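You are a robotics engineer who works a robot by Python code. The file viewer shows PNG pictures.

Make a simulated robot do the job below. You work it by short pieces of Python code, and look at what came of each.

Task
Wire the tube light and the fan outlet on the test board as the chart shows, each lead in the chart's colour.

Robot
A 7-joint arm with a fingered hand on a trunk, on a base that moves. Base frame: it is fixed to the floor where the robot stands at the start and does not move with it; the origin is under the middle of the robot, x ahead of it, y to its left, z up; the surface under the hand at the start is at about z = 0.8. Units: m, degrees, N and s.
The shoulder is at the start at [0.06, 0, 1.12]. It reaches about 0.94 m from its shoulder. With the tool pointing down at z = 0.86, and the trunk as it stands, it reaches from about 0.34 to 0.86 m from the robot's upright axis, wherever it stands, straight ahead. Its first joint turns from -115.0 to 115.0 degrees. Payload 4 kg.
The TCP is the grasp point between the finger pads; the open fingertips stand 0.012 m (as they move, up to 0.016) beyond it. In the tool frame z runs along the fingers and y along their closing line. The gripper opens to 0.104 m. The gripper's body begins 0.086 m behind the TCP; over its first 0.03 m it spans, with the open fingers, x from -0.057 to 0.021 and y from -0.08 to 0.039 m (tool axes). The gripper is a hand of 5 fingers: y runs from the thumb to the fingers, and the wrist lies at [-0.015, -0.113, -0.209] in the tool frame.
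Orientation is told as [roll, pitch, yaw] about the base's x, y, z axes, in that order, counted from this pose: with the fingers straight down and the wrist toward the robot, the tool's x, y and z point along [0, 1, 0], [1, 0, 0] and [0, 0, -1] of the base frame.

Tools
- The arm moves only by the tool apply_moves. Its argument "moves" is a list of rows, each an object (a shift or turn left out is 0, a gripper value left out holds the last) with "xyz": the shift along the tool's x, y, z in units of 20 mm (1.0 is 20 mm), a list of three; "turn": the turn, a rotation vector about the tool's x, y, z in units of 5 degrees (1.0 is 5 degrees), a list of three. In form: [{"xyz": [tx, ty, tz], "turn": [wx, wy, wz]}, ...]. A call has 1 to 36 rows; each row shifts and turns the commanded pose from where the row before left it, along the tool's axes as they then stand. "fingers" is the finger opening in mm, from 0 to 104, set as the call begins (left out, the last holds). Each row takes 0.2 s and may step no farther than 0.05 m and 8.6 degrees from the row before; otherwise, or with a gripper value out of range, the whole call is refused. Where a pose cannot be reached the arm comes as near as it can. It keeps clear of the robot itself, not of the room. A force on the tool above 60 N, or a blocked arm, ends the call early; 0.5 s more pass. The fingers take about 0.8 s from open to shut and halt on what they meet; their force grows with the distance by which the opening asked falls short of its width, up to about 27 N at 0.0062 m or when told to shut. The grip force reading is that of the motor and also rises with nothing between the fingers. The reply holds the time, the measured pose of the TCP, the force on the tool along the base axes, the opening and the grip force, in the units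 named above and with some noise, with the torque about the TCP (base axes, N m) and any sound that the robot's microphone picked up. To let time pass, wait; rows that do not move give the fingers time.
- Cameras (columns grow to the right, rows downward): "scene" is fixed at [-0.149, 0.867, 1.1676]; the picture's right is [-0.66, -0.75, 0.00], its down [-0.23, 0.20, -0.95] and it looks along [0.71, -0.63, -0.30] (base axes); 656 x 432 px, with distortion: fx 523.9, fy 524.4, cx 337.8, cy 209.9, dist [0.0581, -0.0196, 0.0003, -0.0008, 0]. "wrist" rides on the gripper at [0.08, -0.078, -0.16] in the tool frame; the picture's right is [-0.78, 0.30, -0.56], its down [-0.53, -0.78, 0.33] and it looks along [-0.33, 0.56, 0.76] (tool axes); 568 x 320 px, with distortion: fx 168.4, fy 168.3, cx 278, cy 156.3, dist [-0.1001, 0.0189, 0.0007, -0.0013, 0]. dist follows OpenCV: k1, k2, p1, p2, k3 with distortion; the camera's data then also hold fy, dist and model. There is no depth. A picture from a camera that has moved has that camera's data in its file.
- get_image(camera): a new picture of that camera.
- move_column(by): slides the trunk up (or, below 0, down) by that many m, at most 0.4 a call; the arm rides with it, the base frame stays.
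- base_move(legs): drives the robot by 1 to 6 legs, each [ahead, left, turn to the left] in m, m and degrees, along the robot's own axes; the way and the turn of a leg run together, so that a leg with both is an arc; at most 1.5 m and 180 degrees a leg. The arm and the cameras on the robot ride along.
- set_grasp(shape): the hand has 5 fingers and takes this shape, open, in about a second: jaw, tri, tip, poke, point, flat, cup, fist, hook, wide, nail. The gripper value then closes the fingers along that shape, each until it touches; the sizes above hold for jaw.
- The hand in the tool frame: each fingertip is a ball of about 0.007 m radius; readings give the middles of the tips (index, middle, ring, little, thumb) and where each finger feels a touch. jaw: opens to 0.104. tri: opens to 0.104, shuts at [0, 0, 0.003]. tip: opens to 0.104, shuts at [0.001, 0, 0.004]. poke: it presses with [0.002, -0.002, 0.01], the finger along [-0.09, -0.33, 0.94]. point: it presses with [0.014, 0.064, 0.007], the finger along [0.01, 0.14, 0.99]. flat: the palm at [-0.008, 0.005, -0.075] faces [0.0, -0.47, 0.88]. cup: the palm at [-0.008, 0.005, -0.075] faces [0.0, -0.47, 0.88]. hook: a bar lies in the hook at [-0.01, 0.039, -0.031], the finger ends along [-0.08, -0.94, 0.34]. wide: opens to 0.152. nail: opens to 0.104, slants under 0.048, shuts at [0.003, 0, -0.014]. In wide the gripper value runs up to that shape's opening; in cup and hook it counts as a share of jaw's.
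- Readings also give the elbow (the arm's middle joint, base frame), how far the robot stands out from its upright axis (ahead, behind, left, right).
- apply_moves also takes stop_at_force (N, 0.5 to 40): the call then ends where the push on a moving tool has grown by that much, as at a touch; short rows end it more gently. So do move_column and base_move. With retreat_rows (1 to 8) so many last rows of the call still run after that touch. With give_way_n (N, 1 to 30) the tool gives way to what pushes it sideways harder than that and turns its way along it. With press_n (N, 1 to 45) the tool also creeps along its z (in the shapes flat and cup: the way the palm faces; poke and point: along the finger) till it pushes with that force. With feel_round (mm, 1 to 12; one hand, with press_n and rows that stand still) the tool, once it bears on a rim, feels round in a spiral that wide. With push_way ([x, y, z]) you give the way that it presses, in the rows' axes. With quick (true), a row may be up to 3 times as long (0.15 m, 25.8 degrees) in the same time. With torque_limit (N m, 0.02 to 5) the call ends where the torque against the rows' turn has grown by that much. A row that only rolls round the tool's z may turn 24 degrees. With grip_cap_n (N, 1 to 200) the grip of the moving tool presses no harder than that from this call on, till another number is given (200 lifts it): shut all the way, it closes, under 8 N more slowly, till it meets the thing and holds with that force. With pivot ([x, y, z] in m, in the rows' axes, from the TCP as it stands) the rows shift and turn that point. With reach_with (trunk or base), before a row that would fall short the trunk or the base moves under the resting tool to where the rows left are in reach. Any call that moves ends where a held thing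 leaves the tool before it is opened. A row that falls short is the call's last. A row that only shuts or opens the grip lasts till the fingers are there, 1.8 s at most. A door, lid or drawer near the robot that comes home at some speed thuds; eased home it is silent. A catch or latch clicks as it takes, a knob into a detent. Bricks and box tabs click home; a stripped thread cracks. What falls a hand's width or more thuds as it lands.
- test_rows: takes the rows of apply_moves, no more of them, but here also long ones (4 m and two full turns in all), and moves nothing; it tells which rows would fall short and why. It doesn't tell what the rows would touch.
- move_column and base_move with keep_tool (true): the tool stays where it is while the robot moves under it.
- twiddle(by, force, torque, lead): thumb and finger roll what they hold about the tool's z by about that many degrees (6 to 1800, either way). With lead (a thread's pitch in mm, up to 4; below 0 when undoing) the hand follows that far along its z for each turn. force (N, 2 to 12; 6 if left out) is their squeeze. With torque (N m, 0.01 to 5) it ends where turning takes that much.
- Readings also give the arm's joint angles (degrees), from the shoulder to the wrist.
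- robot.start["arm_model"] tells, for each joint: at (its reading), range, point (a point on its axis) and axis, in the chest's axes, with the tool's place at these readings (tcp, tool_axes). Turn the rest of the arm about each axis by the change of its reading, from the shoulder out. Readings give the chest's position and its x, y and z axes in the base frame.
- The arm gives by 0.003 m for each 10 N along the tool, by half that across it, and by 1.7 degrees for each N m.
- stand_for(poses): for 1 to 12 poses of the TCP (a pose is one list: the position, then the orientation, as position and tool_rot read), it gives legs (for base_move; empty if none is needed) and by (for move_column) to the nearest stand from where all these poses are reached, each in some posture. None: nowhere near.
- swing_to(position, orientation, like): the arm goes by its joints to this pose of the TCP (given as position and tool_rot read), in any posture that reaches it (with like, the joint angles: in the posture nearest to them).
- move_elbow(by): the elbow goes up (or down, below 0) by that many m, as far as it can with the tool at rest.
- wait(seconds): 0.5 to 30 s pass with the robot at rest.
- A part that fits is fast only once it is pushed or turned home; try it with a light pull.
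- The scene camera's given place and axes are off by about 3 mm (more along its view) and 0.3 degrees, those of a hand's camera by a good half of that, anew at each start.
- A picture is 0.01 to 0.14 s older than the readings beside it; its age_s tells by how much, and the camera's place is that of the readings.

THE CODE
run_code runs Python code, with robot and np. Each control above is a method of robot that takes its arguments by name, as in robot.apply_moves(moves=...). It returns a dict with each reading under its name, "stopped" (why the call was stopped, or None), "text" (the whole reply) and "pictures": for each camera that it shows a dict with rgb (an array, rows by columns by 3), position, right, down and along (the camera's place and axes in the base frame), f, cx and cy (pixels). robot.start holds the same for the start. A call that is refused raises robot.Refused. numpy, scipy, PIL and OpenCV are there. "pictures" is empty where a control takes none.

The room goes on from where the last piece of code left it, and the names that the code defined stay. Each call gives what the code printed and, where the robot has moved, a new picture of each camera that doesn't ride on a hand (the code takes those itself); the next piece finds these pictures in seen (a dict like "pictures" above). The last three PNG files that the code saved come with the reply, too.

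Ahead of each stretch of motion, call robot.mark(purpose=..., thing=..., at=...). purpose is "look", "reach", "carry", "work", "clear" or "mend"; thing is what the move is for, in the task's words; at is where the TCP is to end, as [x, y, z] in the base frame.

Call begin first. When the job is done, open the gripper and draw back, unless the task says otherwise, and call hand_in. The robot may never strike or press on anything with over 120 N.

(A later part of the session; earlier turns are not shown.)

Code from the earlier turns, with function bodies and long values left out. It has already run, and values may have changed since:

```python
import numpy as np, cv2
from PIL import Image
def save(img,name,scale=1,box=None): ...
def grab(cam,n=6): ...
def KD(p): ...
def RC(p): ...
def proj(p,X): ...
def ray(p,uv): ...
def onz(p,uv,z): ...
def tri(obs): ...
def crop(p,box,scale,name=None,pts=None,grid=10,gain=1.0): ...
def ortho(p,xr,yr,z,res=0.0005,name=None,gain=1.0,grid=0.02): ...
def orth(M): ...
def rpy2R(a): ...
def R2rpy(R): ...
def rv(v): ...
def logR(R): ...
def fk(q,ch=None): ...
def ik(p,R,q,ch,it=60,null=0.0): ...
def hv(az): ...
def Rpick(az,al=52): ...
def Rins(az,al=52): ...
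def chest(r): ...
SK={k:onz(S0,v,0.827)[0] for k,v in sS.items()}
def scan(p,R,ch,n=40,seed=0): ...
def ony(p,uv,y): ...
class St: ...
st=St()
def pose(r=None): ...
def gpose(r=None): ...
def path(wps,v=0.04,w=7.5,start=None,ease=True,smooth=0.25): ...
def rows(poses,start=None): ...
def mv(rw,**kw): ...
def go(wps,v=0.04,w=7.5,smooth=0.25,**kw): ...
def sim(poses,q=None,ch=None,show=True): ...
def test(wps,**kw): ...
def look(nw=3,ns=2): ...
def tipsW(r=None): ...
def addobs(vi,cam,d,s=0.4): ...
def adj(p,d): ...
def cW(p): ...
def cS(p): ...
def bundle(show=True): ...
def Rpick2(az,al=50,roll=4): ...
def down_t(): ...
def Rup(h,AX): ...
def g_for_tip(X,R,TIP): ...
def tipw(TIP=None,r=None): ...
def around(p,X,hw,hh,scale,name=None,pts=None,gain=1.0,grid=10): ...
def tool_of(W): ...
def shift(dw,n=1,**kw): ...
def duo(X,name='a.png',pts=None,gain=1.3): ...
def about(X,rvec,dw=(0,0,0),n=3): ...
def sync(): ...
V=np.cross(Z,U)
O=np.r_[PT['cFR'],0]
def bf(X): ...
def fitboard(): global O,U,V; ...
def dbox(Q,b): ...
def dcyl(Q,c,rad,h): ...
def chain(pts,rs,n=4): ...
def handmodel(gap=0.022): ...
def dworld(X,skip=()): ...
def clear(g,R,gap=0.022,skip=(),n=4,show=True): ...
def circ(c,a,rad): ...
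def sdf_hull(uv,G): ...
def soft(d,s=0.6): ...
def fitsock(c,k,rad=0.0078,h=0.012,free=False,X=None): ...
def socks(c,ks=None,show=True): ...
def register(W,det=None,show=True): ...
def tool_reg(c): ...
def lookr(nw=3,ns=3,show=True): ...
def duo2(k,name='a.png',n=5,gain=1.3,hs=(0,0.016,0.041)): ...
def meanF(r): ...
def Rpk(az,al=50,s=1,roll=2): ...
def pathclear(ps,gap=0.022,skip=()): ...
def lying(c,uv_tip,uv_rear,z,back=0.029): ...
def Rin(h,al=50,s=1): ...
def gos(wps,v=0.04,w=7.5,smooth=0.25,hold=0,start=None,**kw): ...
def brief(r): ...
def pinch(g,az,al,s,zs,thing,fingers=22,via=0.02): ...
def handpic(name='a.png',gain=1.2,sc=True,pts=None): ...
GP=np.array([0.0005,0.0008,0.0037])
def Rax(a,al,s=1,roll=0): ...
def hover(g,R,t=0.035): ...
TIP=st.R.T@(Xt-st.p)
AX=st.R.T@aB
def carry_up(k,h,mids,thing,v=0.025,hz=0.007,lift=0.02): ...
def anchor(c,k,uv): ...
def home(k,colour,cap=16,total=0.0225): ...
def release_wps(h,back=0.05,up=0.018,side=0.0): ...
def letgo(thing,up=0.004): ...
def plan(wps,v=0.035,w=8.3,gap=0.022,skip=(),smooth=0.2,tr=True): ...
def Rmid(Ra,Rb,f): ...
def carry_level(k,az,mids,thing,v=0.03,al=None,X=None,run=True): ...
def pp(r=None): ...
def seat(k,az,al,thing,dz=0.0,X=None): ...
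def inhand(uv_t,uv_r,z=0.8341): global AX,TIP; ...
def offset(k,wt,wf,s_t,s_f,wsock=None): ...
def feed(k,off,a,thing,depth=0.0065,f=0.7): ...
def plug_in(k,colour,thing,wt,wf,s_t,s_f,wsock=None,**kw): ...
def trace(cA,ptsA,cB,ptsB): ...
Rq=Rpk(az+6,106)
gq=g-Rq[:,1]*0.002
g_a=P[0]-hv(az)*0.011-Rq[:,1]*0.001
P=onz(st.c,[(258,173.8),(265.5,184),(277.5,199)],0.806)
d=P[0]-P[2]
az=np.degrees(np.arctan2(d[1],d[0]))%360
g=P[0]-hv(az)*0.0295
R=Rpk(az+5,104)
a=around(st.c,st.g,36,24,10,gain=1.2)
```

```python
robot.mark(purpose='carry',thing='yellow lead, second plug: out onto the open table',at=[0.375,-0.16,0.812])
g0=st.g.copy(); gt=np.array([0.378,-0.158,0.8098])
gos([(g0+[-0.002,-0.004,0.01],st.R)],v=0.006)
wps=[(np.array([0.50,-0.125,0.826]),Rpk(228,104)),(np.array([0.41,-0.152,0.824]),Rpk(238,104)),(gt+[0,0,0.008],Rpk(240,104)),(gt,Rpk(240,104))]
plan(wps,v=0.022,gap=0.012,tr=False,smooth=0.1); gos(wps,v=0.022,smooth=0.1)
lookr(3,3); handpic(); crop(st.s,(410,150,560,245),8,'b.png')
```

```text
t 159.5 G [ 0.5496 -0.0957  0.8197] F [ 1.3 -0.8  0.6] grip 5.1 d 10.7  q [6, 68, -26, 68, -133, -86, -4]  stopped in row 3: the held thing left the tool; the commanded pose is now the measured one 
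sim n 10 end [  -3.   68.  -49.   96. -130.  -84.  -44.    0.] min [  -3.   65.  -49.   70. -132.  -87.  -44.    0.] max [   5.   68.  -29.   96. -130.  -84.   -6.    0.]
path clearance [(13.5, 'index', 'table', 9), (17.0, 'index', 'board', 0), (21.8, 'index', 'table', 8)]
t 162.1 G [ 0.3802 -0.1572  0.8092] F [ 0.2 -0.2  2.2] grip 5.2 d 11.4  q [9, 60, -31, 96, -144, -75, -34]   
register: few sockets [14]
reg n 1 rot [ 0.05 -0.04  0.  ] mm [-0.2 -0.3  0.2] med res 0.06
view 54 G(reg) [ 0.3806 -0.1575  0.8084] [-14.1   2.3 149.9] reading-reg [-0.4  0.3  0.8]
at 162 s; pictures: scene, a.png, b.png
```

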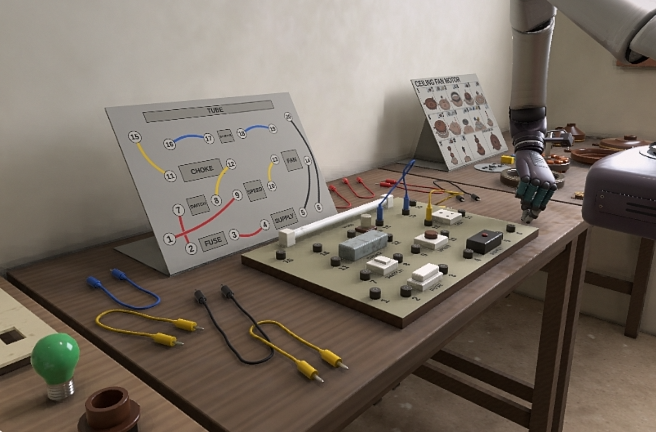

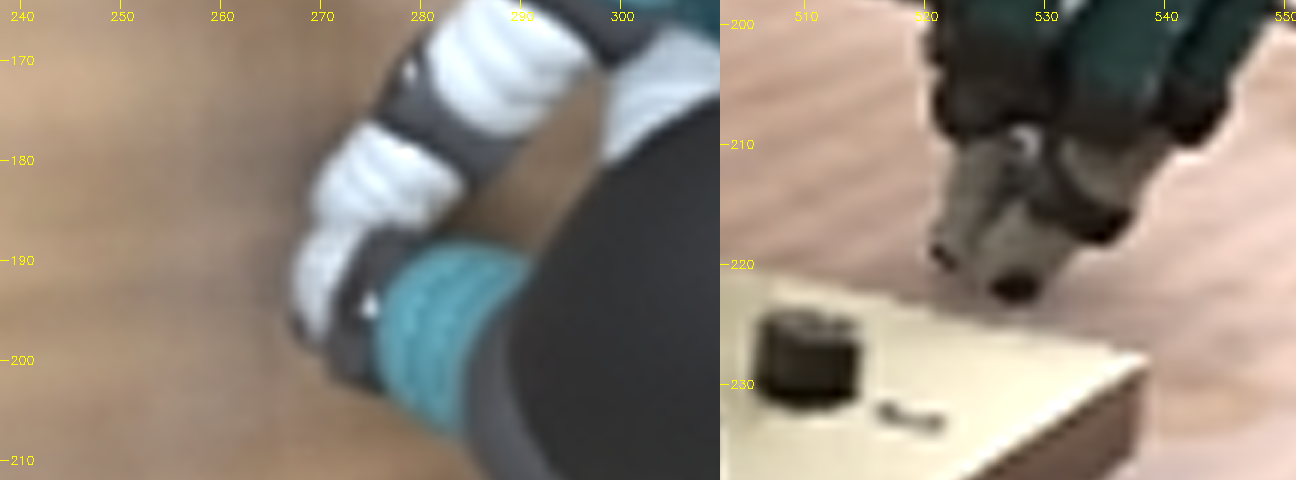

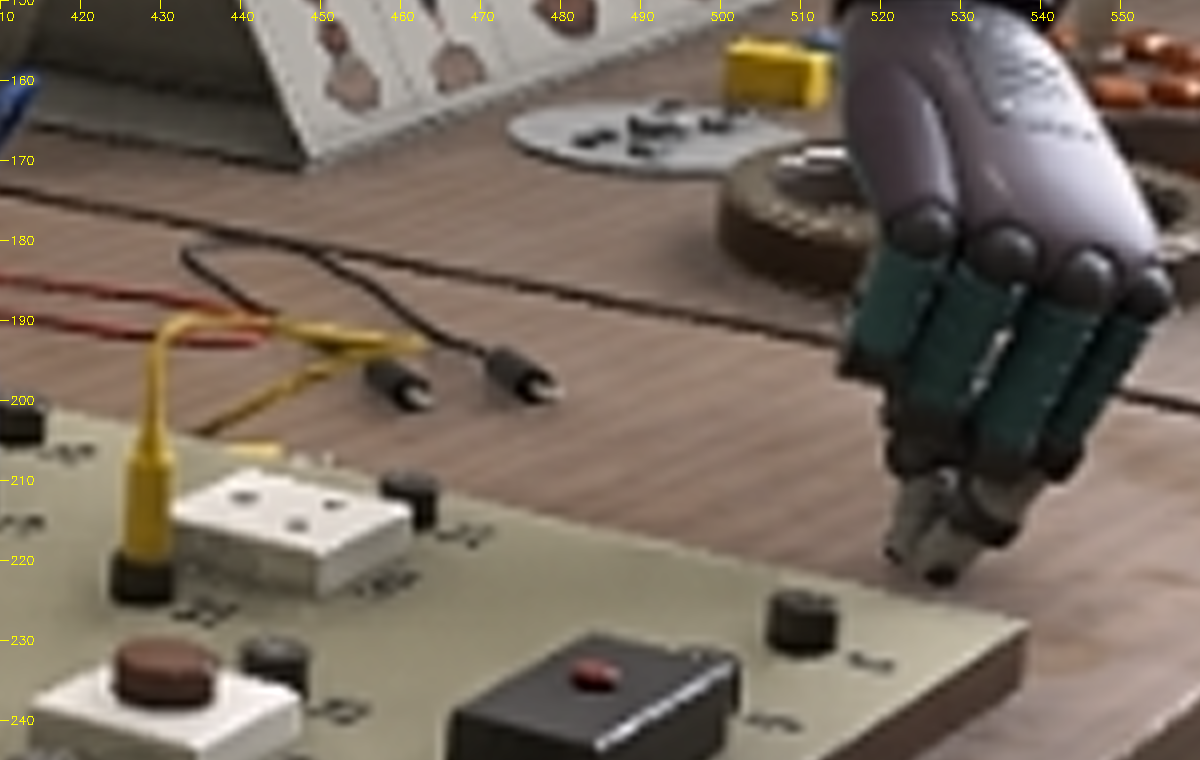

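```python
class Lost(Exception): pass
_mv=mv
def mv(rw,**kw):
    r=robot.apply_moves(moves=rw,**kw); st.r=r; st.log.append({k:v for k,v in r.items() if k!='pictures'}); brief(r)
    if r['stopped'] and 'as much as was asked' not in r['stopped']:
        st.g,st.R=gpose(); raise Lost(r['stopped'])
    return r
robot.mark(purpose='mend',thing='yellow lead, cord near the second plug',at=[0.505,-0.065,0.835])
gos([(np.array([0.40,-0.155,0.85]),Rpk(228,100)),(np.array([0.485,-0.105,0.885]),Rpk(185,92))],v=0.03,w=8,fingers=24)
lookr(3,3); crop(st.c,(210,100,360,250),6,'a.png'); crop(st.s,(420,165,490,220),12,'b.png')
```

```text
t 164.4 G [ 0.484  -0.1058  0.8834] F [ 0.8 -0.2 -0.4] grip 0.1 d 39.8  q [0, 53, -36, 91, -121, -79, 23]   
reg n 12 rot [0.04 0.02 0.07] mm [-0.5  0.2 -0.6] med res 0.09
view 55 G(reg) [ 0.4841 -0.1051  0.8831] [-1.7  2.  95. ] reading-reg [-0.  -0.7  0.3]
at 164 s; pictures: scene, a.png, b.png
```

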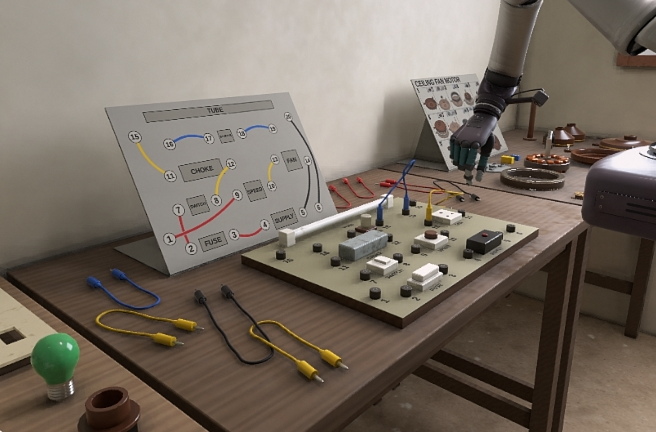

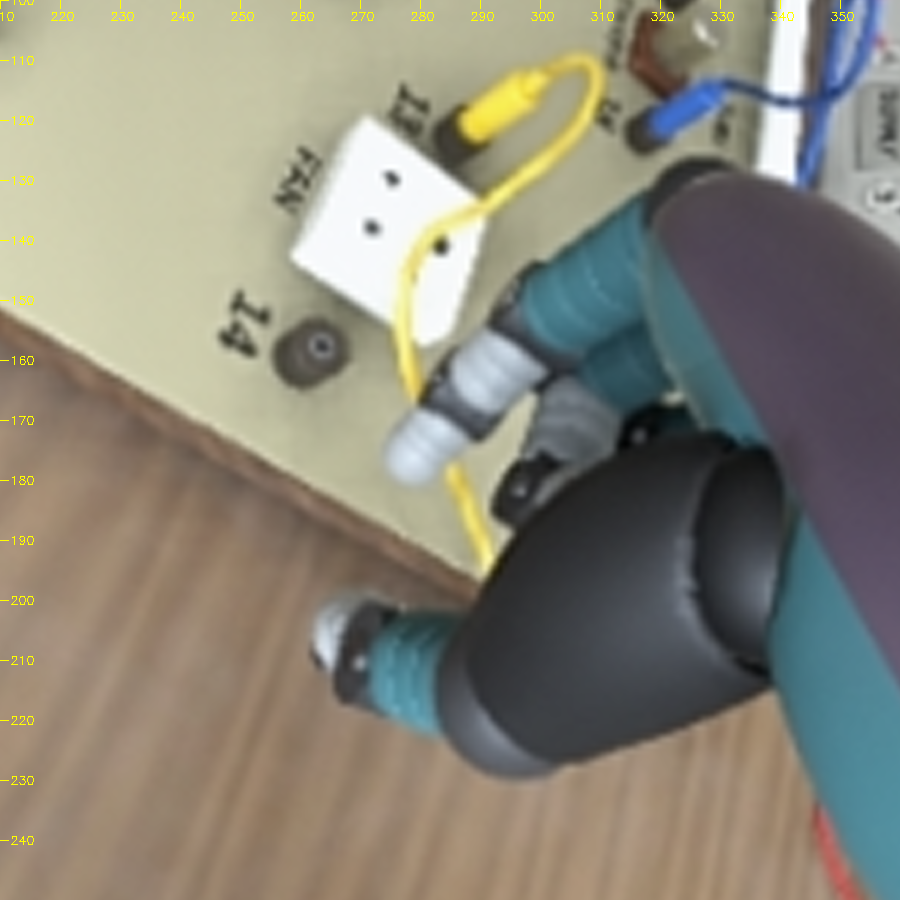

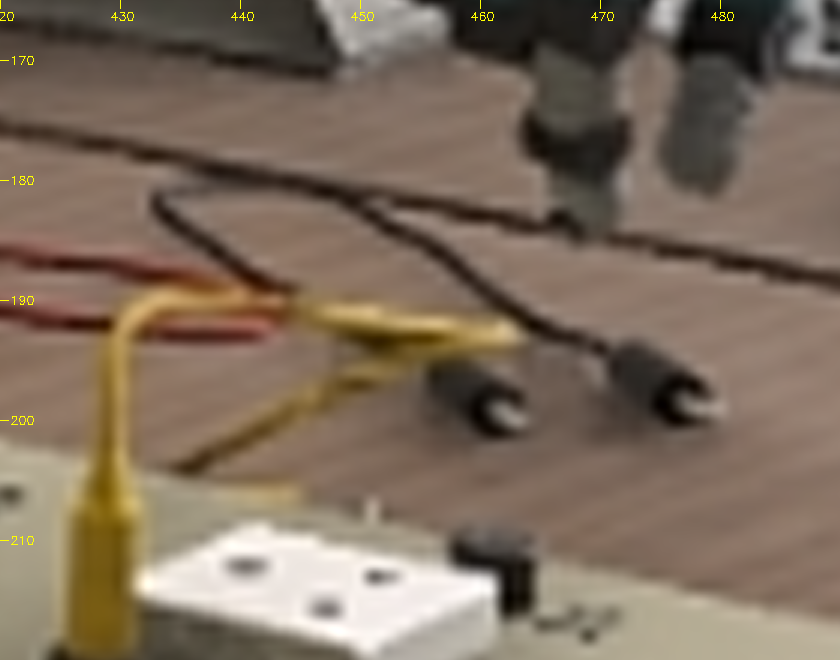

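```python
C=trace(st.c,[(291.5,194),(285.5,179),(279,165),(277,152),(280,140)],st.s,[(434.5,204.3),(442,200.5),(449,196.8),(457,194),(463.5,192.7)]); print(C)
C2=trace(st.c,[(290,134),(301,127),(309,116)],st.s,[(463.5,192.7),(452,191.5),(440,189.7),(433,190)]); print(C2)
print(onz(st.s,[(451.3,207.3),(439,206.5)],0.808))
```

```text
[[ 0.546  -0.0663  0.825   0.    ]
 [ 0.5123 -0.0641  0.8471  0.    ]
 [ 0.4872 -0.0601  0.8593  0.0001]
 [ 0.4731 -0.0493  0.8654  0.0001]
 [ 0.4673 -0.032   0.8688  0.0001]]
[[ 0.4745 -0.0153  0.8745  0.0001]
 [ 0.4833  0.0067  0.8798  0.    ]
 [ 0.4856  0.0344  0.8846  0.    ]]
[[ 0.536  -0.102   0.808 ]
 [ 0.5587 -0.0859  0.808 ]]
at 164 s; pictures: none, as the robot has not moved
```

```python
Rh=Rpk(178,90,1,0); gh=np.array([0.519,-0.0645,0.831])
gos([(gh+[0,-0.003,0.035],Rh),(gh,Rh)],v=0.018,smooth=0.1)
r=mv([{'xyz':[0,0,0]}],fingers=0,grip_cap_n=1.5)
lookr(2,0,show=False); a=around(st.c,st.g,36,24,10,gain=1.1)
gos([(np.array([0.503,-0.098,0.828]),Rh),(np.array([0.462,-0.135,0.814]),Rh)],v=0.012,smooth=0.1,stop_at_force=5)
lookr(3,3); Image.fromarray(np.hstack([a,around(st.c,st.g,36,24,10,gain=1.1)])).save('a.png'); crop(st.s,(420,160,520,225),10,'b.png')
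```

```text
t 166.0 G [ 0.5193 -0.0638  0.8333] F [-0.3 -0.2 -0.3] grip 0.1 d 39.8  q [-1, 60, -32, 87, -114, -75, 30]   
t 167.7 G [ 0.5192 -0.0637  0.8332] F [-0.2  0.   0. ] grip 1.4 d 12.0  q [-1, 60, -32, 87, -114, -75, 30]   
t 172.4 G [ 0.4644 -0.1324  0.8146] F [0.4 3.6 0. ] grip 1.4 d 13.2  q [7, 62, -34, 91, -116, -77, 20]  stopped in row 9: the force on the tool changed by as much as was asked; the commanded pose now lies on the row's line, as far along as the tool got 
reg n 6 rot [0.03 0.06 0.1 ] mm [ 0.3 -0.7 -0.3] med res 0.12
view 57 G(reg) [ 0.4637 -0.133   0.8147] [ 0.1 -0.  88.1] reading-reg [ 0.7  0.6 -0.1]
at 172 s; pictures: scene, a.png, b.png
```

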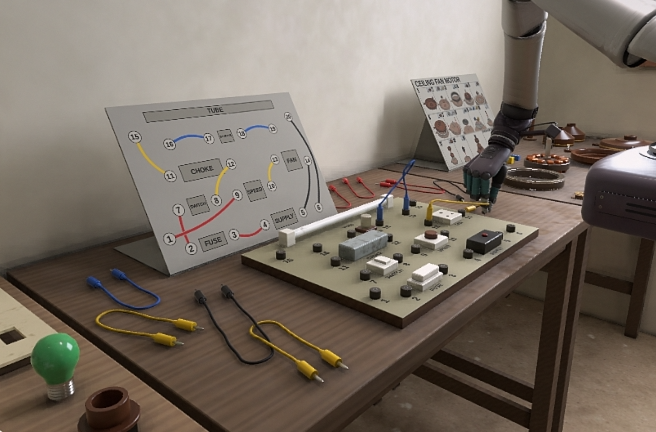

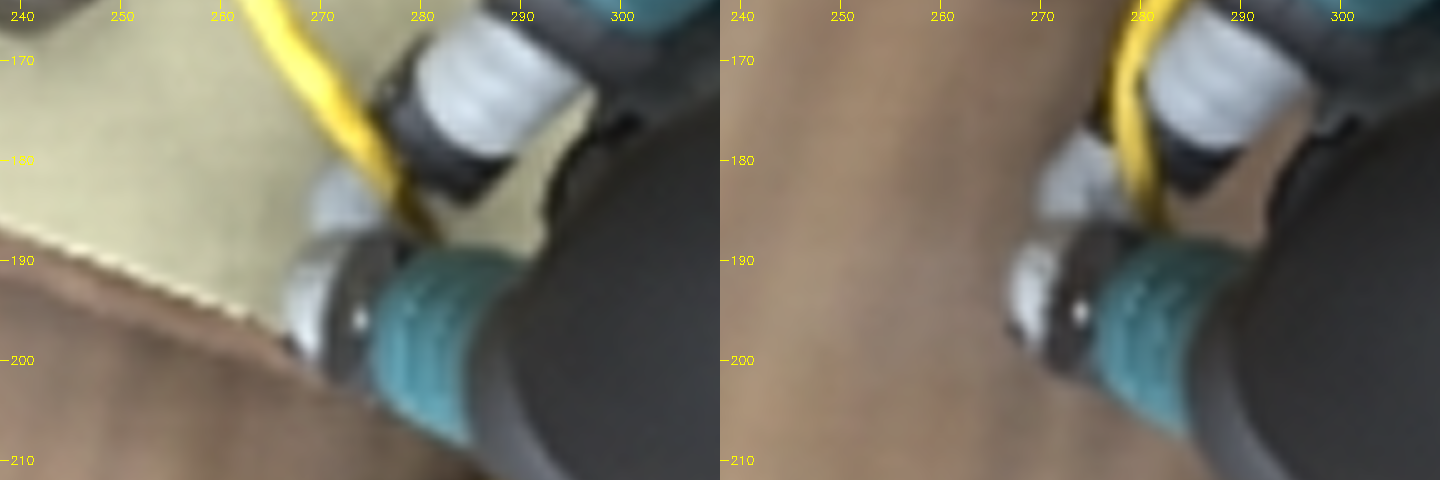

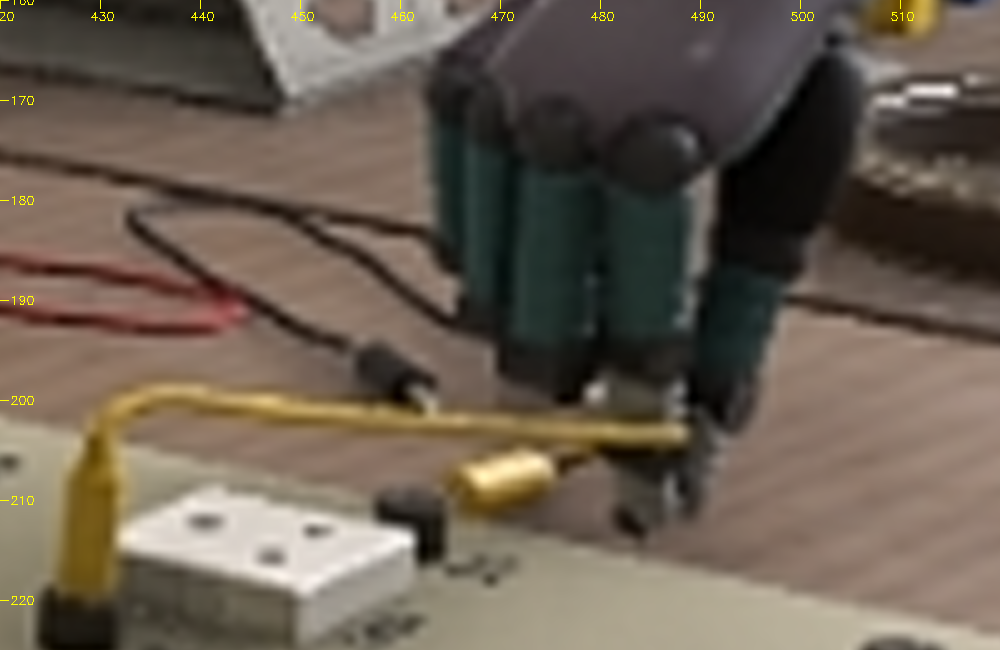

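```python
gos([(st.g+[0.001,0.008,-0.002],st.R)],v=0.006,fingers=26)
lookr(1,3,show=False); a=crop(st.s,(420,180,510,225),8)
wps=[(st.g+[0,0.004,0.025],st.R),(st.g+[0.0,-0.005,0.06],Rpk(150,90))]
gos(wps,v=0.02,w=8,smooth=0.1)
lookr(3,3); crop(st.c,(210,110,360,260),5,'a.png'); Image.fromarray(np.hstack([a,crop(st.s,(420,180,510,225),8)])).save('b.png')
```

```text
t 173.6 G [ 0.4653 -0.1265  0.8119] F [-0.4 -0.7  1.1] grip 0.1 d 42.0  q [6, 62, -34, 91, -115, -76, 20]   
t 175.5 G [ 0.4647 -0.1314  0.8726] F [ 0.   0.7 -0.4] grip 0.0 d 42.0  q [3, 50, -39, 104, -105, -69, 36]   
reg n 7 rot [ 0.04 -0.    0.05] mm [-0.9  0.6 -1.5] med res 0.15
view 59 G(reg) [ 0.4648 -0.1303  0.8722] [-0.   1.7 59.8] reading-reg [-0.1 -1.1  0.4]
at 178 s; pictures: scene, a.png, b.png
```

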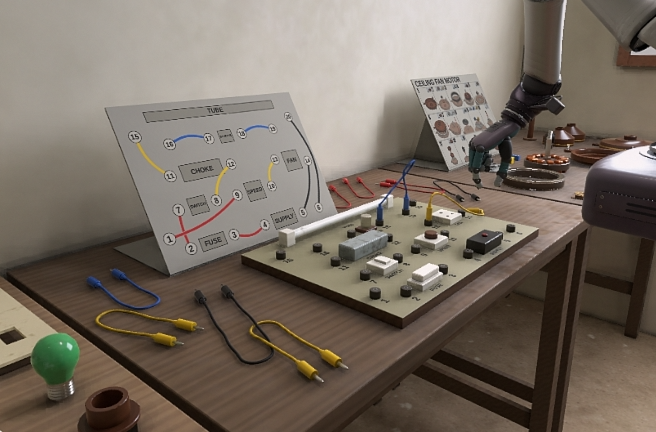

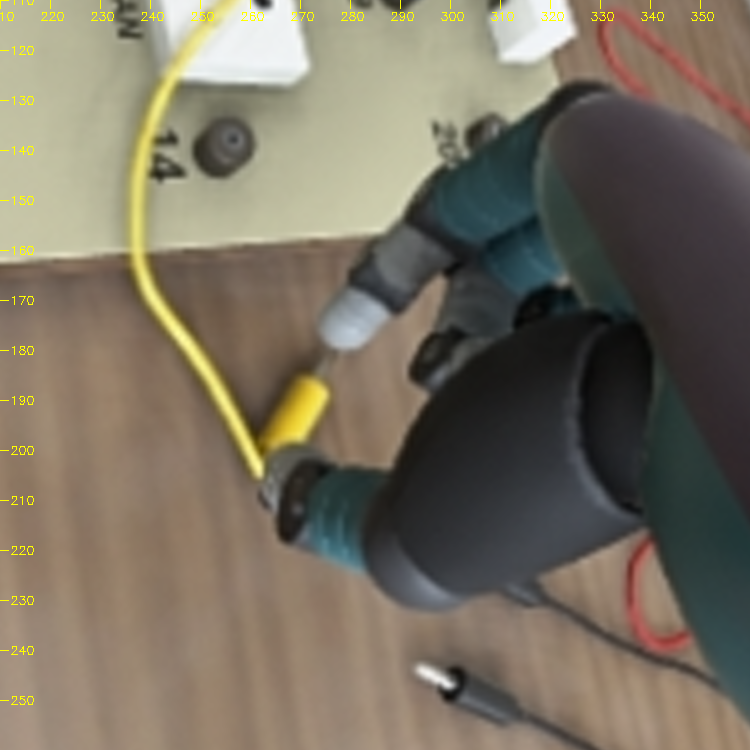

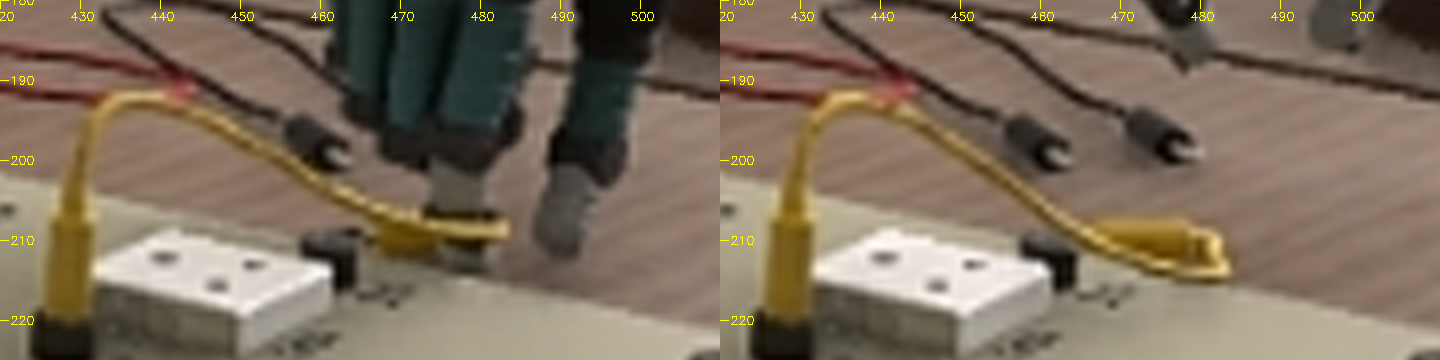

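```python
g,az=lying(st.c,(277.5,180),(264.5,201),0.806,back=0.030); print('from edge',-(g-O)@V)
robot.mark(purpose='reach',thing='yellow lead, second plug',at=[float(g[0]),float(g[1]),0.812])
R=Rpk(az,85); wps=[(hover(g,R,0.04),R)]
plan(wps,tr=True); gos(wps,v=0.03,w=8.3,fingers=22)
lookr(3,0); Image.fromarray(around(st.c,g,45,35,10,gain=1.1)).save('a.png')
```

```text
az 48.5 len 43.0 pinch [ 0.4955 -0.1311  0.806 ]
from edge 0.05655629330330546
sim n 14 end [-20.  48. -37. 121. -27. -15.  72.   0.] min [ -20.   45.  -39.  105. -103.  -67.   37.    0.] max [  3.  50. -36. 123. -27. -15.  72.   0.]
path clearance [(40.4, 'thumb', 'board', 13), (42.1, 'thumb', 'board', 12), (45.8, 'thumb', 'board', 11)]
every row is in reach
t 181.0 G [ 0.4954 -0.1125  0.8424] F [0.  1.2 0.1] grip 1.7 d 37.4  q [-21, 48, -37, 121, -26, -15, 71]   
register: few sockets [20]
reg n 1 rot [-0.06 -0.04 -0.04] mm [-0.5  1.  -0.1] med res 0.13
view 60 G(reg) [ 0.4967 -0.1118  0.8414] [  5.    1.8 -41.4] reading-reg [-1.3 -0.7  1. ]
at 181 s; pictures: scene, a.png
```

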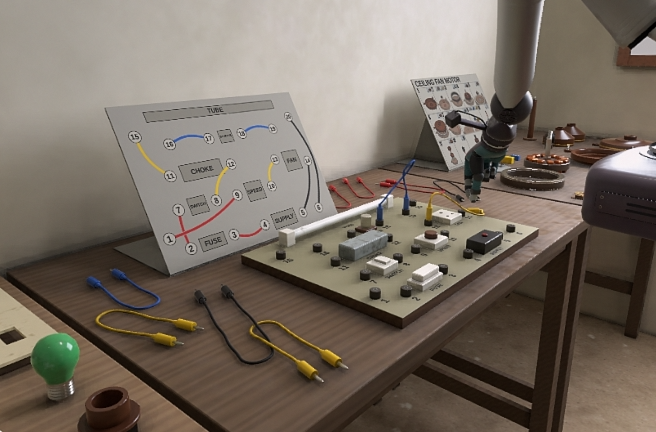

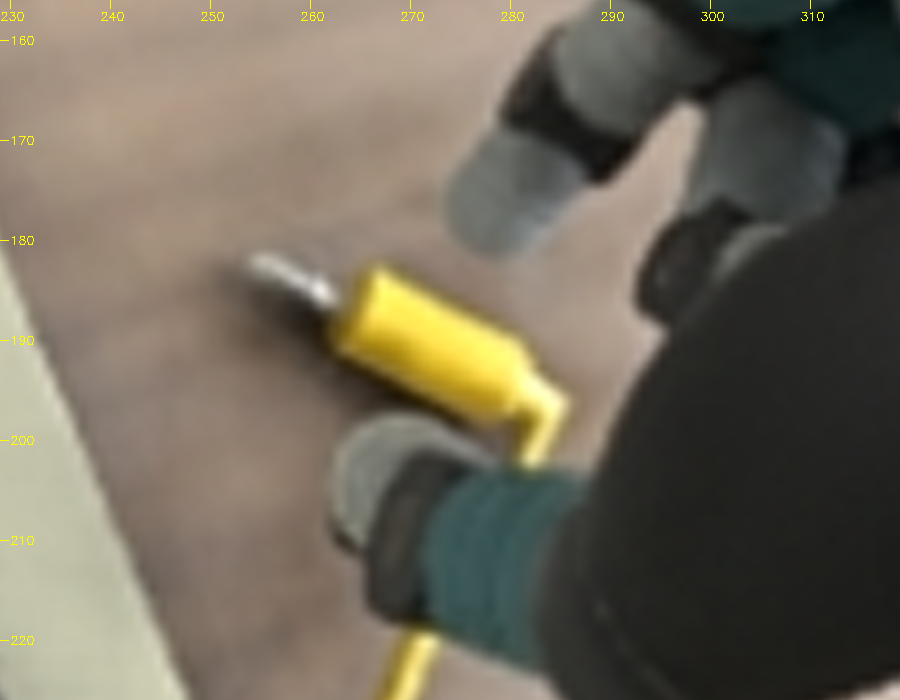

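```python
def pinch(g,az,al,s,zs,thing,fingers=22,via=0.016):
    R=Rpk(az,al,s); h=0.0076+0.0008*min(1,max(0,(al-50)/35))
    robot.mark(purpose='reach',thing=thing,at=[float(g[0]),float(g[1]),zs+0.012])
    gg=np.r_[g[:2],zs+h]+R[:,1]*0.001*[1,1,0]; wp=[(gg,R)]
    if st.g[2]>zs+h+via+0.008: wp=[(gg+[0,0,via],R)]+wp
    gos(wp,v=0.014,smooth=0.1,fingers=fingers)
    r=mv([{'xyz':[0,0,0]}]*2,fingers=0,grip_cap_n=5)
    st.hold=dict(al=al,s=s,az=az); d=r['fingertips'][0][1]-r['fingertips'][4][1]
    if not 0.018<d<0.026: raise Lost('pinch width %.4f'%d)
    return r
g,az=lying(st.c,(253.8,181.5),(279.8,194.5),0.806,back=0.0305)
pinch(g,az,78,1,0.80,'yellow lead, second plug')
lookr(2,0); a=around(st.c,st.g,36,24,10,gain=1.1); Image.fromarray(a).save('b.png')
carry_level(14,70,[],'yellow lead, second plug',v=0.02)
lookr(3,3); handpic(pts=[SK[14]])
```

```text
az 50.3 len 41.6 pinch [ 0.4951 -0.1292  0.806 ]
t 182.3 G [ 0.4932 -0.1316  0.8087] F [-0.9 -0.5  0.2] grip 1.5 d 37.4  q [-11, 54, -34, 121, -30, -30, 73]   
t 184.0 G [ 0.4934 -0.1318  0.8091] F [ 0.1 -0.   0.2] grip 4.7 d 21.1 touch IT q [-11, 54, -34, 121, -30, -30, 73]   
register: few sockets [20]
reg n 1 rot [-0.05 -0.07 -0.05] mm [-0.9  1.  -0.3] med res 0.15
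view 61 G(reg) [ 0.495  -0.1312  0.809 ] [ 12.    2.2 -39.5] reading-reg [-1.6 -0.6  0.1]
sim n 8 end [-17.  44. -33. 128. -39. -33.  65.   0.] min [-17.  42. -34. 121. -40. -33.  65.   0.] max [-10.  52. -33. 129. -31. -26.  74.   0.]
path clearance [(10.3, 'tips', 's14', 6), (18.3, 'tips', 's14', 5), (18.5, 'tips', 's14', 4)]
t 185.2 G [ 0.4937 -0.1317  0.8213] F [ 0.7  0.7 -0.5] grip 4.6 d 21.1 touch IT q [-11, 51, -34, 121, -31, -28, 73]   
t 187.0 G [ 0.4714 -0.0481  0.846 ] F [-0.3 -0.8 -0.4] grip 5.0 d 21.1 touch IT q [-17, 44, -33, 129, -38, -33, 64]   
reg n 3 rot [-0.1  -0.03  0.05] mm [-0.3  0.4 -1.3] med res 0.16
view 62 G(reg) [ 0.4716 -0.0454  0.8458] [ 11.8   2.  -20. ] reading-reg [-0.2 -2.7  0.2]
at 187 s; pictures: scene, b.png, a.png
```

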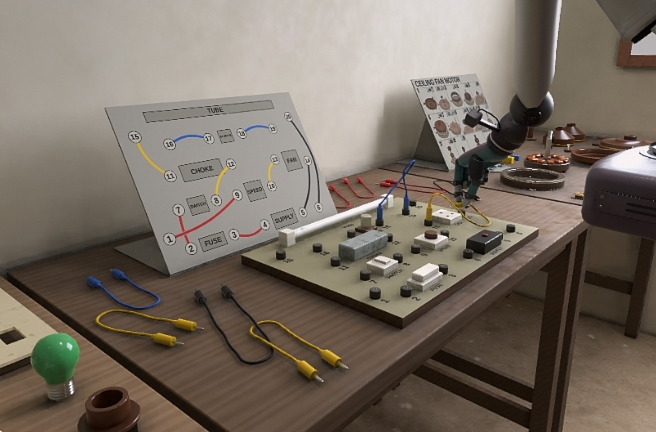

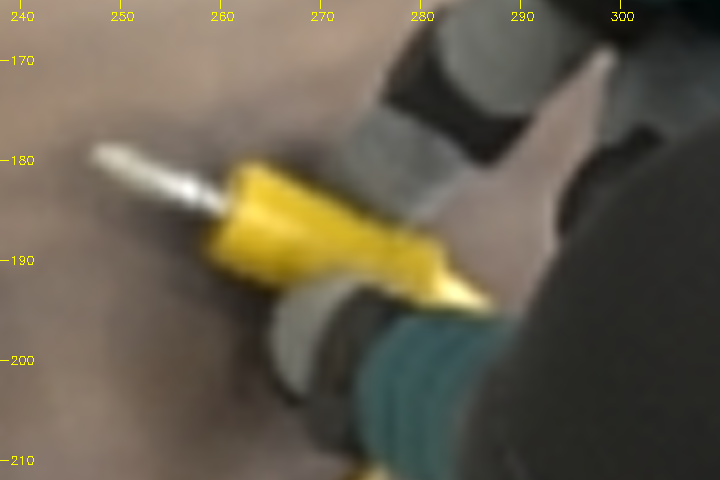

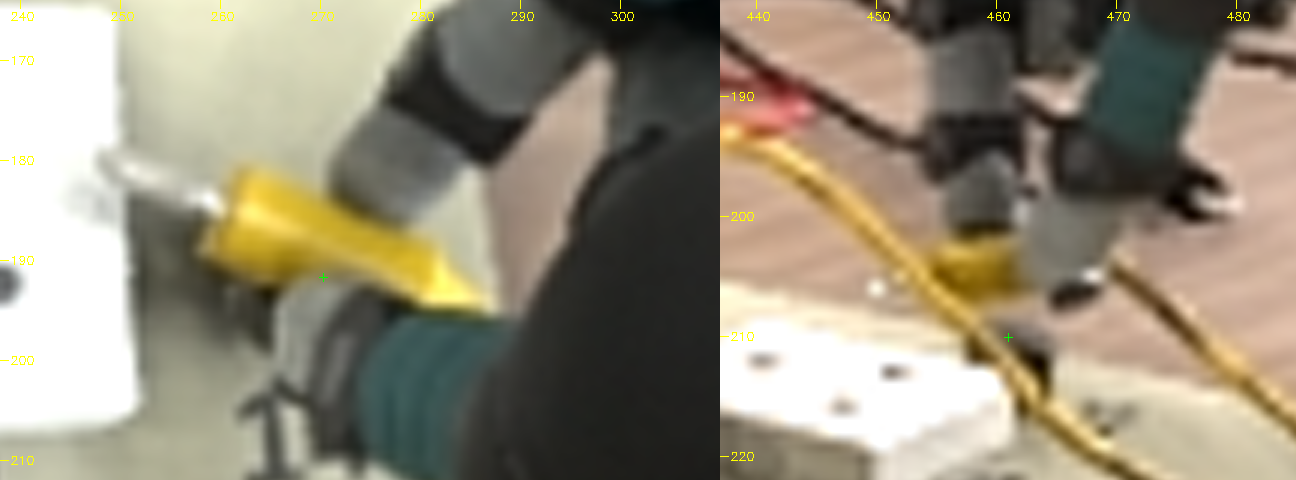

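```python
seat(14,70,52,'yellow lead, second plug',dz=0.0004)
```

```text
t 188.0 G [ 0.4738 -0.0502  0.8392] F [-1.   0.7  5.4] grip 5.0 d 21.1 touch IT q [-16, 46, -32, 128, -37, -34, 64]   
t 189.5 G [ 0.4732 -0.051   0.8369] F [0.5 0.6 2.6] grip 1.6 d 23.6 touch IT q [6, 54, -25, 125, -52, -62, 74]   
reg n 6 rot [-0.07 -0.    0.01] mm [ 0.1  0.1 -0.1] med res 0.08
view 63 G(reg) [ 0.4733 -0.0501  0.8357] [ 38.1   2.  -20.2] reading-reg [-0.1 -0.9  1.2]
pinch above the plug axis, mm: 1.5 pp [ 0.0011 -0.0013  0.0039]
at 190 s; pictures: scene, a.png
```

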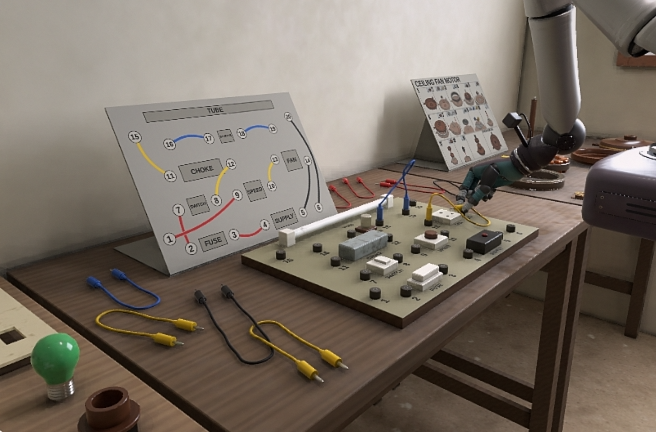

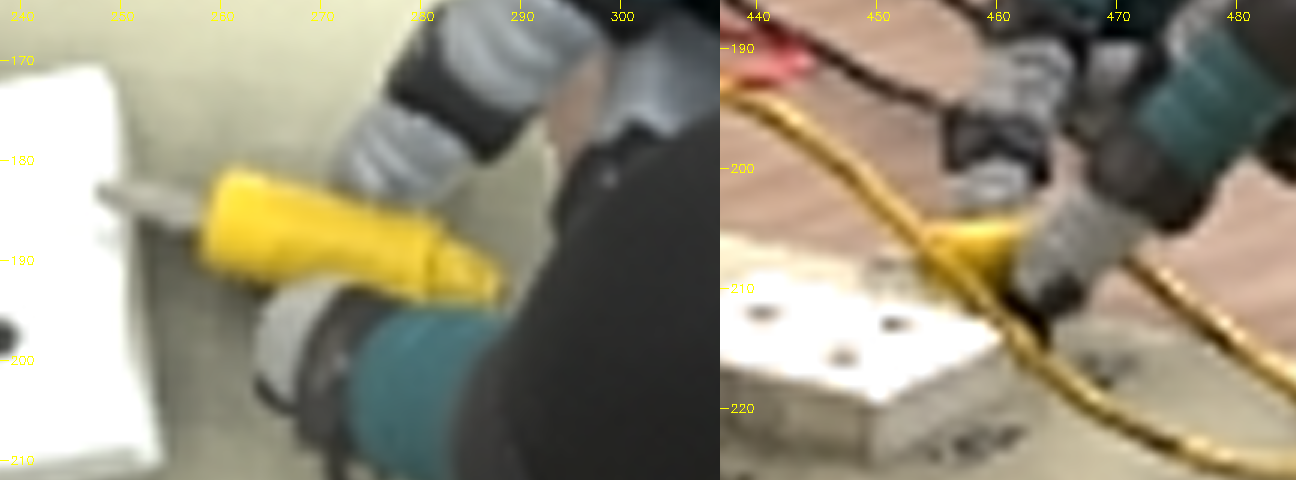

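```python
import dis
robot.mark(purpose='reach',thing='second plug of the yellow lead, firm grip',at=[float(x) for x in st.g])
r=mv([{'xyz':[0,0,0]}]*2,fingers=0,grip_cap_n=6)
lookr(5,5); handpic('a.png')
crop(st.c,(0,0,568,320),2.2,'b.png',grid=50,gain=1.15)
crop(st.s,(200,120,520,330),4,'c.png',grid=20,gain=1.3)
```

```text
t 190.2 G [ 0.4728 -0.0509  0.8367] F [ 0.6 -0.2  2.3] grip 6.7 d 22.9 touch IT q [6, 54, -25, 125, -52, -62, 74]   
reg n 6 rot [-0.07 -0.03 -0.  ] mm [ 0.1  0.  -0.1] med res 0.09
view 64 G(reg) [ 0.473  -0.05    0.8356] [ 38.2   2.  -20.2] reading-reg [-0.2 -0.9  1.1]
at 190 s; pictures: scene, a.png, b.png, c.png
```

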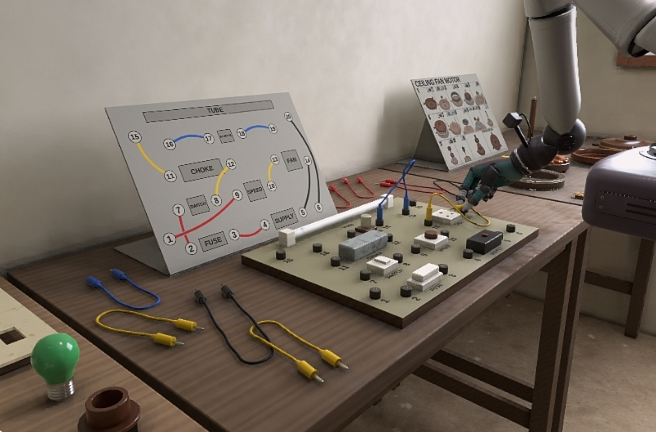

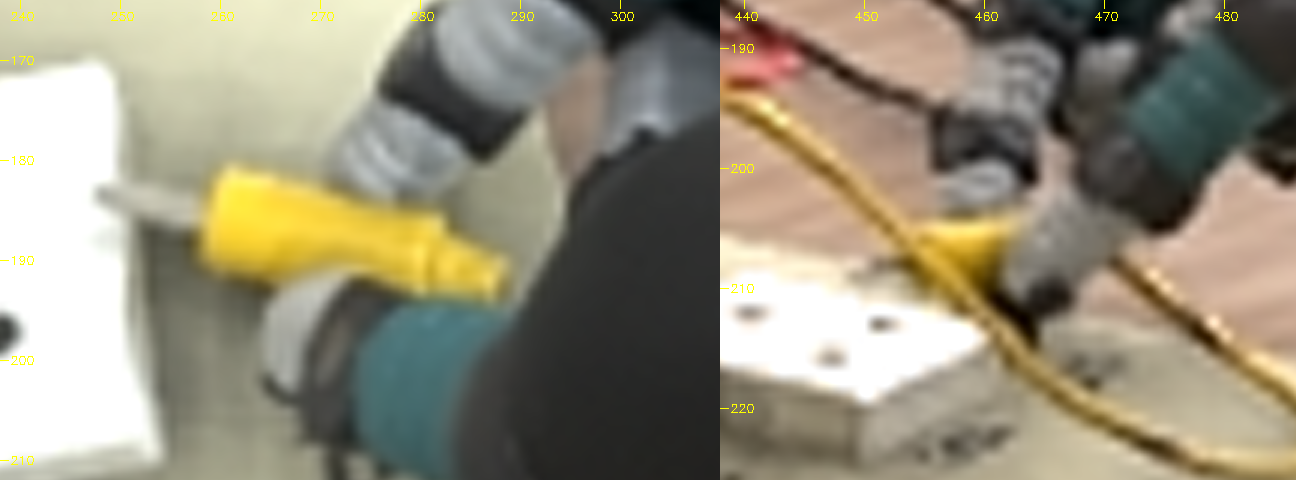

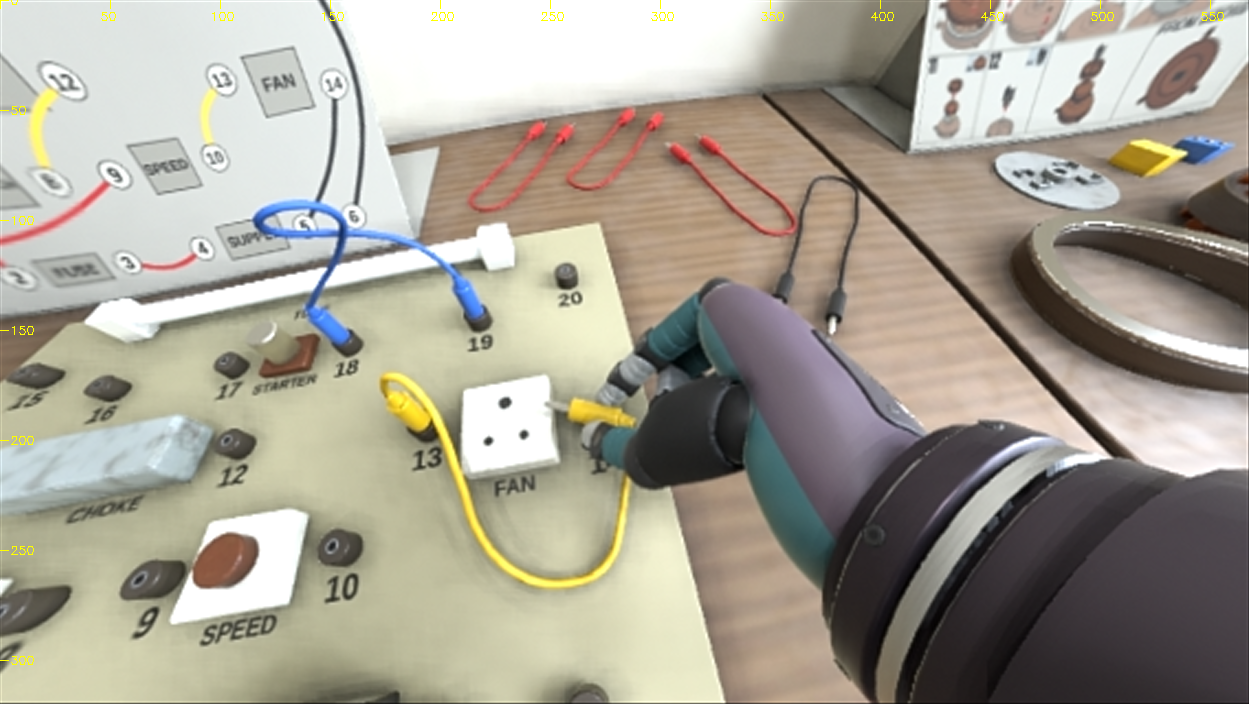

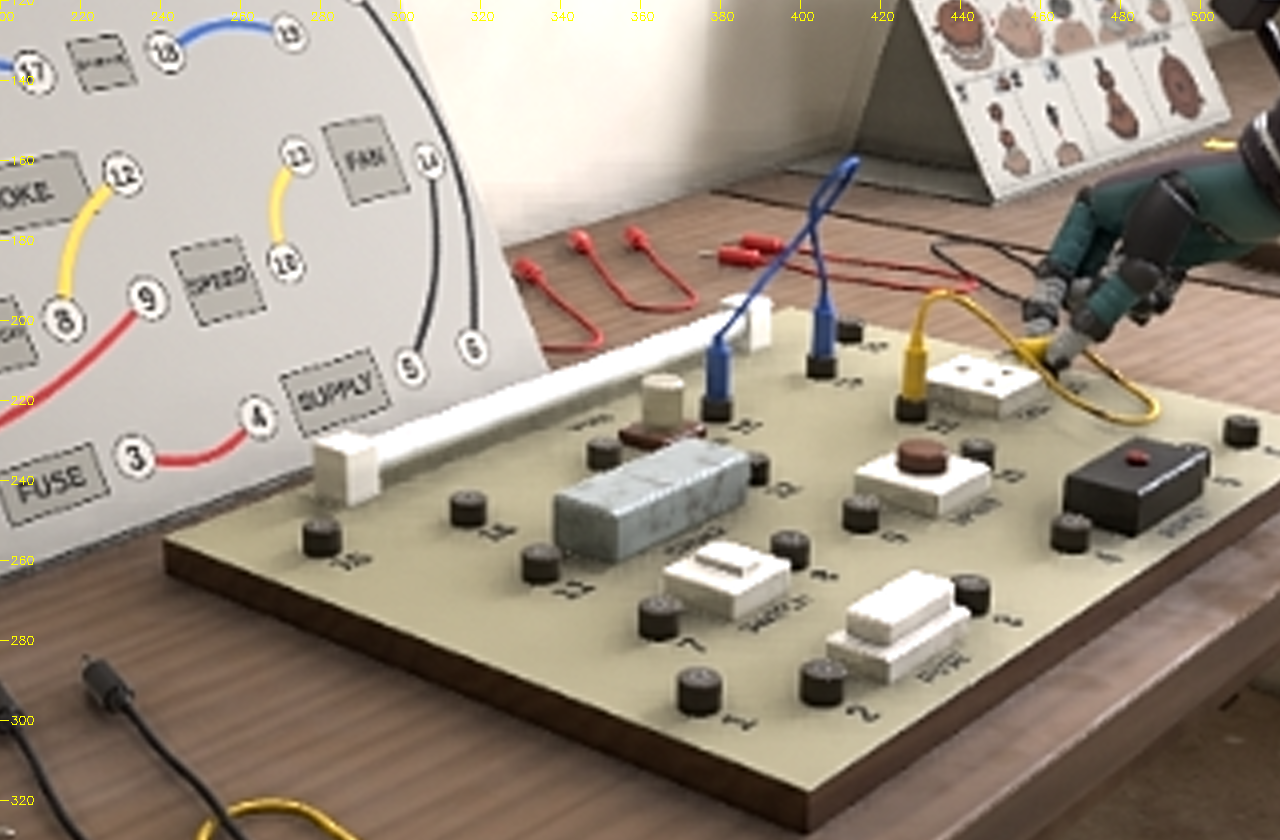

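```python
inhand((247.6,183.0),(281.2,190.0))
h=205
Ri=Rup(h,AX); gi=g_for_tip(SK[10]+[0,0,0.007],Ri,TIP)
R1=Rpk(66,62,1); R2=Rpk(45,62,1); R3=Rmid(Rpk(28,52,1),Ri,0.3); R4=Rmid(Rpk(28,52,1),Ri,0.85)
wps=[(st.g+[0,0,0.025],st.R),(np.array([0.462,-0.06,0.95]),R1),(np.array([0.39,-0.07,0.965]),R2),(np.array([0.325,-0.015,0.94]),R3),(np.array([0.345,0.045,0.90]),R4),(gi+[-0.008,-0.004,0.014],Ri),(gi,Ri)]
ps=plan(wps,v=0.025,w=8,gap=0.012,skip=('s10','s14'),smooth=0.15)
top13=SK[13]+[0,0,0.035]
print([round(float(np.linalg.norm(g-R@GP+R@(TIP-AX*0.051)-top13)),3) for g,R in ps])
clear(gi-[0,0,0.026],Ri,0.012,skip=('s10',))
```

```text
TIP [ 0.0254 -0.0011  0.0252] AX [ 0.7838 -0.0576  0.6184] len 0.04132396461700879
sim n 30 end [ 29.  49.  10. 129. -94. -55. -59.   0.] min [ -19.   10.  -44.  126.  -95. -108.  -59.    0.] max [ 58.  63.  10. 152. -24. -25.  87.  98.]
path clearance [(21.9, 'tips', 'fan', 0), (31.1, 'tips', 'knob', 29), (40.2, 'tips', 'knob', 28)]
would fall short: row 9, 10, 11, 12, 13, 14 (row 9: joint 4 at its end (1 is at the shoulder); short by 0.008 m and 3.0 degrees; another posture of the arm reaches the last pose; with reach_with the robot looks for a place from which the rows are in reach)
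[0.124, 0.124, 0.131, 0.143, 0.157, 0.17, 0.183, 0.197, 0.197, 0.195, 0.195, 0.196, 0.198, 0.194, 0.189, 0.184, 0.179, 0.174, 0.169, 0.164, 0.159, 0.155, 0.151, 0.147, 0.143, 0.133, 0.116, 0.099, 0.083, 0.076]
[(12.0, 'tips', 'speed'), (15.3, 'index', 'speed'), (16.9, 'index', 'knob'), (19.2, 'tips', 'knob')]
at 190 s; pictures: scene
```

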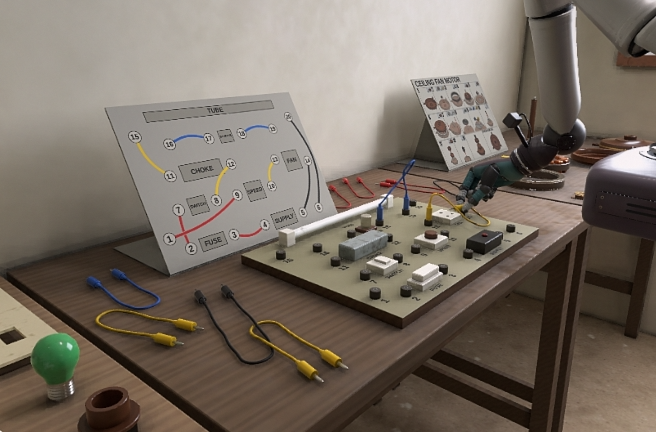

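```python
for h in (205,215):
    Ri=Rup(h,AX); gi=g_for_tip(SK[10]+[0,0,0.007],Ri,TIP)
    R1=Rpk(70,58,1); R2=Rmid(Rpk(60,55,1),Ri,0.15); R3=Rmid(Rpk(50,52,1),Ri,0.55); R4=Rmid(Rpk(40,52,1),Ri,0.9)
    wps=[(st.g+[0,0,0.025],st.R),(np.array([0.462,-0.06,0.95]),R1),(np.array([0.405,-0.07,0.955]),R2),(np.array([0.355,-0.02,0.93]),R3),(np.array([0.36,0.04,0.895]),R4),(gi+[-0.008,-0.004,0.014],Ri),(gi,Ri)]
    ps=plan(wps,v=0.025,w=8,gap=0.012,skip=('s10','s14'),smooth=0.15)
    print([round(float(np.linalg.norm(g-R@GP+R@(TIP-AX*0.051)-top13)),3) for g,R in ps])
    clear(gi-[0,0,0.026],Ri,0.012,skip=('s10',))
    print(np.round(sim(ps,show=False)[::3]))
```

```text
sim n 25 end [ 12.  48.  -8. 129. -88. -68. -59.   0.] min [  0.  27. -36. 126. -93. -93. -59.   0.] max [ 29.  51.  -8. 145. -53. -46.  86.   0.]
path clearance [(22.1, 'tips', 'fan', 0), (31.1, 'tips', 'knob', 24), (40.5, 'tips', 'knob', 23)]
every row is in reach
[0.124, 0.125, 0.132, 0.143, 0.158, 0.171, 0.183, 0.184, 0.18, 0.177, 0.174, 0.171, 0.169, 0.168, 0.164, 0.156, 0.149, 0.143, 0.137, 0.132, 0.128, 0.115, 0.098, 0.083, 0.076]
[(12.0, 'tips', 'speed'), (15.3, 'index', 'speed'), (16.9, 'index', 'knob'), (19.2, 'tips', 'knob')]
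[[  6.  51. -25. 126. -53. -60.  75.   0.]
 [  2.  34. -30. 130. -65. -49.  84.   0.]
 [  6.  28. -36. 141. -64. -61.  61.   0.]
 [ 13.  37. -34. 145. -65. -82.  30.   0.]
 [ 22.  44. -27. 144. -75. -92.   0.   0.]
 [ 29.  47. -20. 142. -85. -90. -24.   0.]
 [ 26.  48. -16. 139. -90. -85. -42.   0.]
 [ 20.  47. -13. 136. -92. -77. -56.   0.]
 [ 12.  48.  -8. 129. -88. -68. -59.   0.]]
sim n 26 end [  15.   49.   -4.  123. -102.  -67.  -54.    0.] min [   0.   27.  -35.  123. -104.  -93.  -54.    0.] max [ 34.  51.  -4. 143. -53. -46.  87.   0.]
path clearance [(22.0, 'tips', 'fan', 0), (31.8, 'tips', 'knob', 25), (41.0, 'tips', 'knob', 24)]
every row is in reach
[0.124, 0.124, 0.131, 0.143, 0.157, 0.17, 0.182, 0.184, 0.181, 0.177, 0.174, 0.172, 0.17, 0.168, 0.166, 0.16, 0.153, 0.147, 0.141, 0.136, 0.131, 0.127, 0.114, 0.098, 0.083, 0.076]
[(12.7, 'tips', 'speed'), (16.8, 'index', 'speed'), (18.2, 'index', 'supply'), (20.2, 'tips', 'knob')]
[[   6.   51.  -25.  126.  -53.  -60.   75.    0.]
 [   2.   34.  -30.  130.  -65.  -49.   84.    0.]
 [   7.   29.  -35.  140.  -65.  -62.   61.    0.]
 [  15.   38.  -33.  143.  -68.  -84.   31.    0.]
 [  26.   45.  -25.  141.  -79.  -92.    3.    0.]
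 [  34.   48.  -17.  138.  -91.  -91.  -20.    0.]
 [  32.   49.  -13.  134.  -99.  -85.  -36.    0.]
 [  27.   48.  -10.  132. -104.  -78.  -49.    0.]
 [  16.   47.   -5.  125. -102.  -68.  -53.    0.]]
at 190 s; pictures: scene
```

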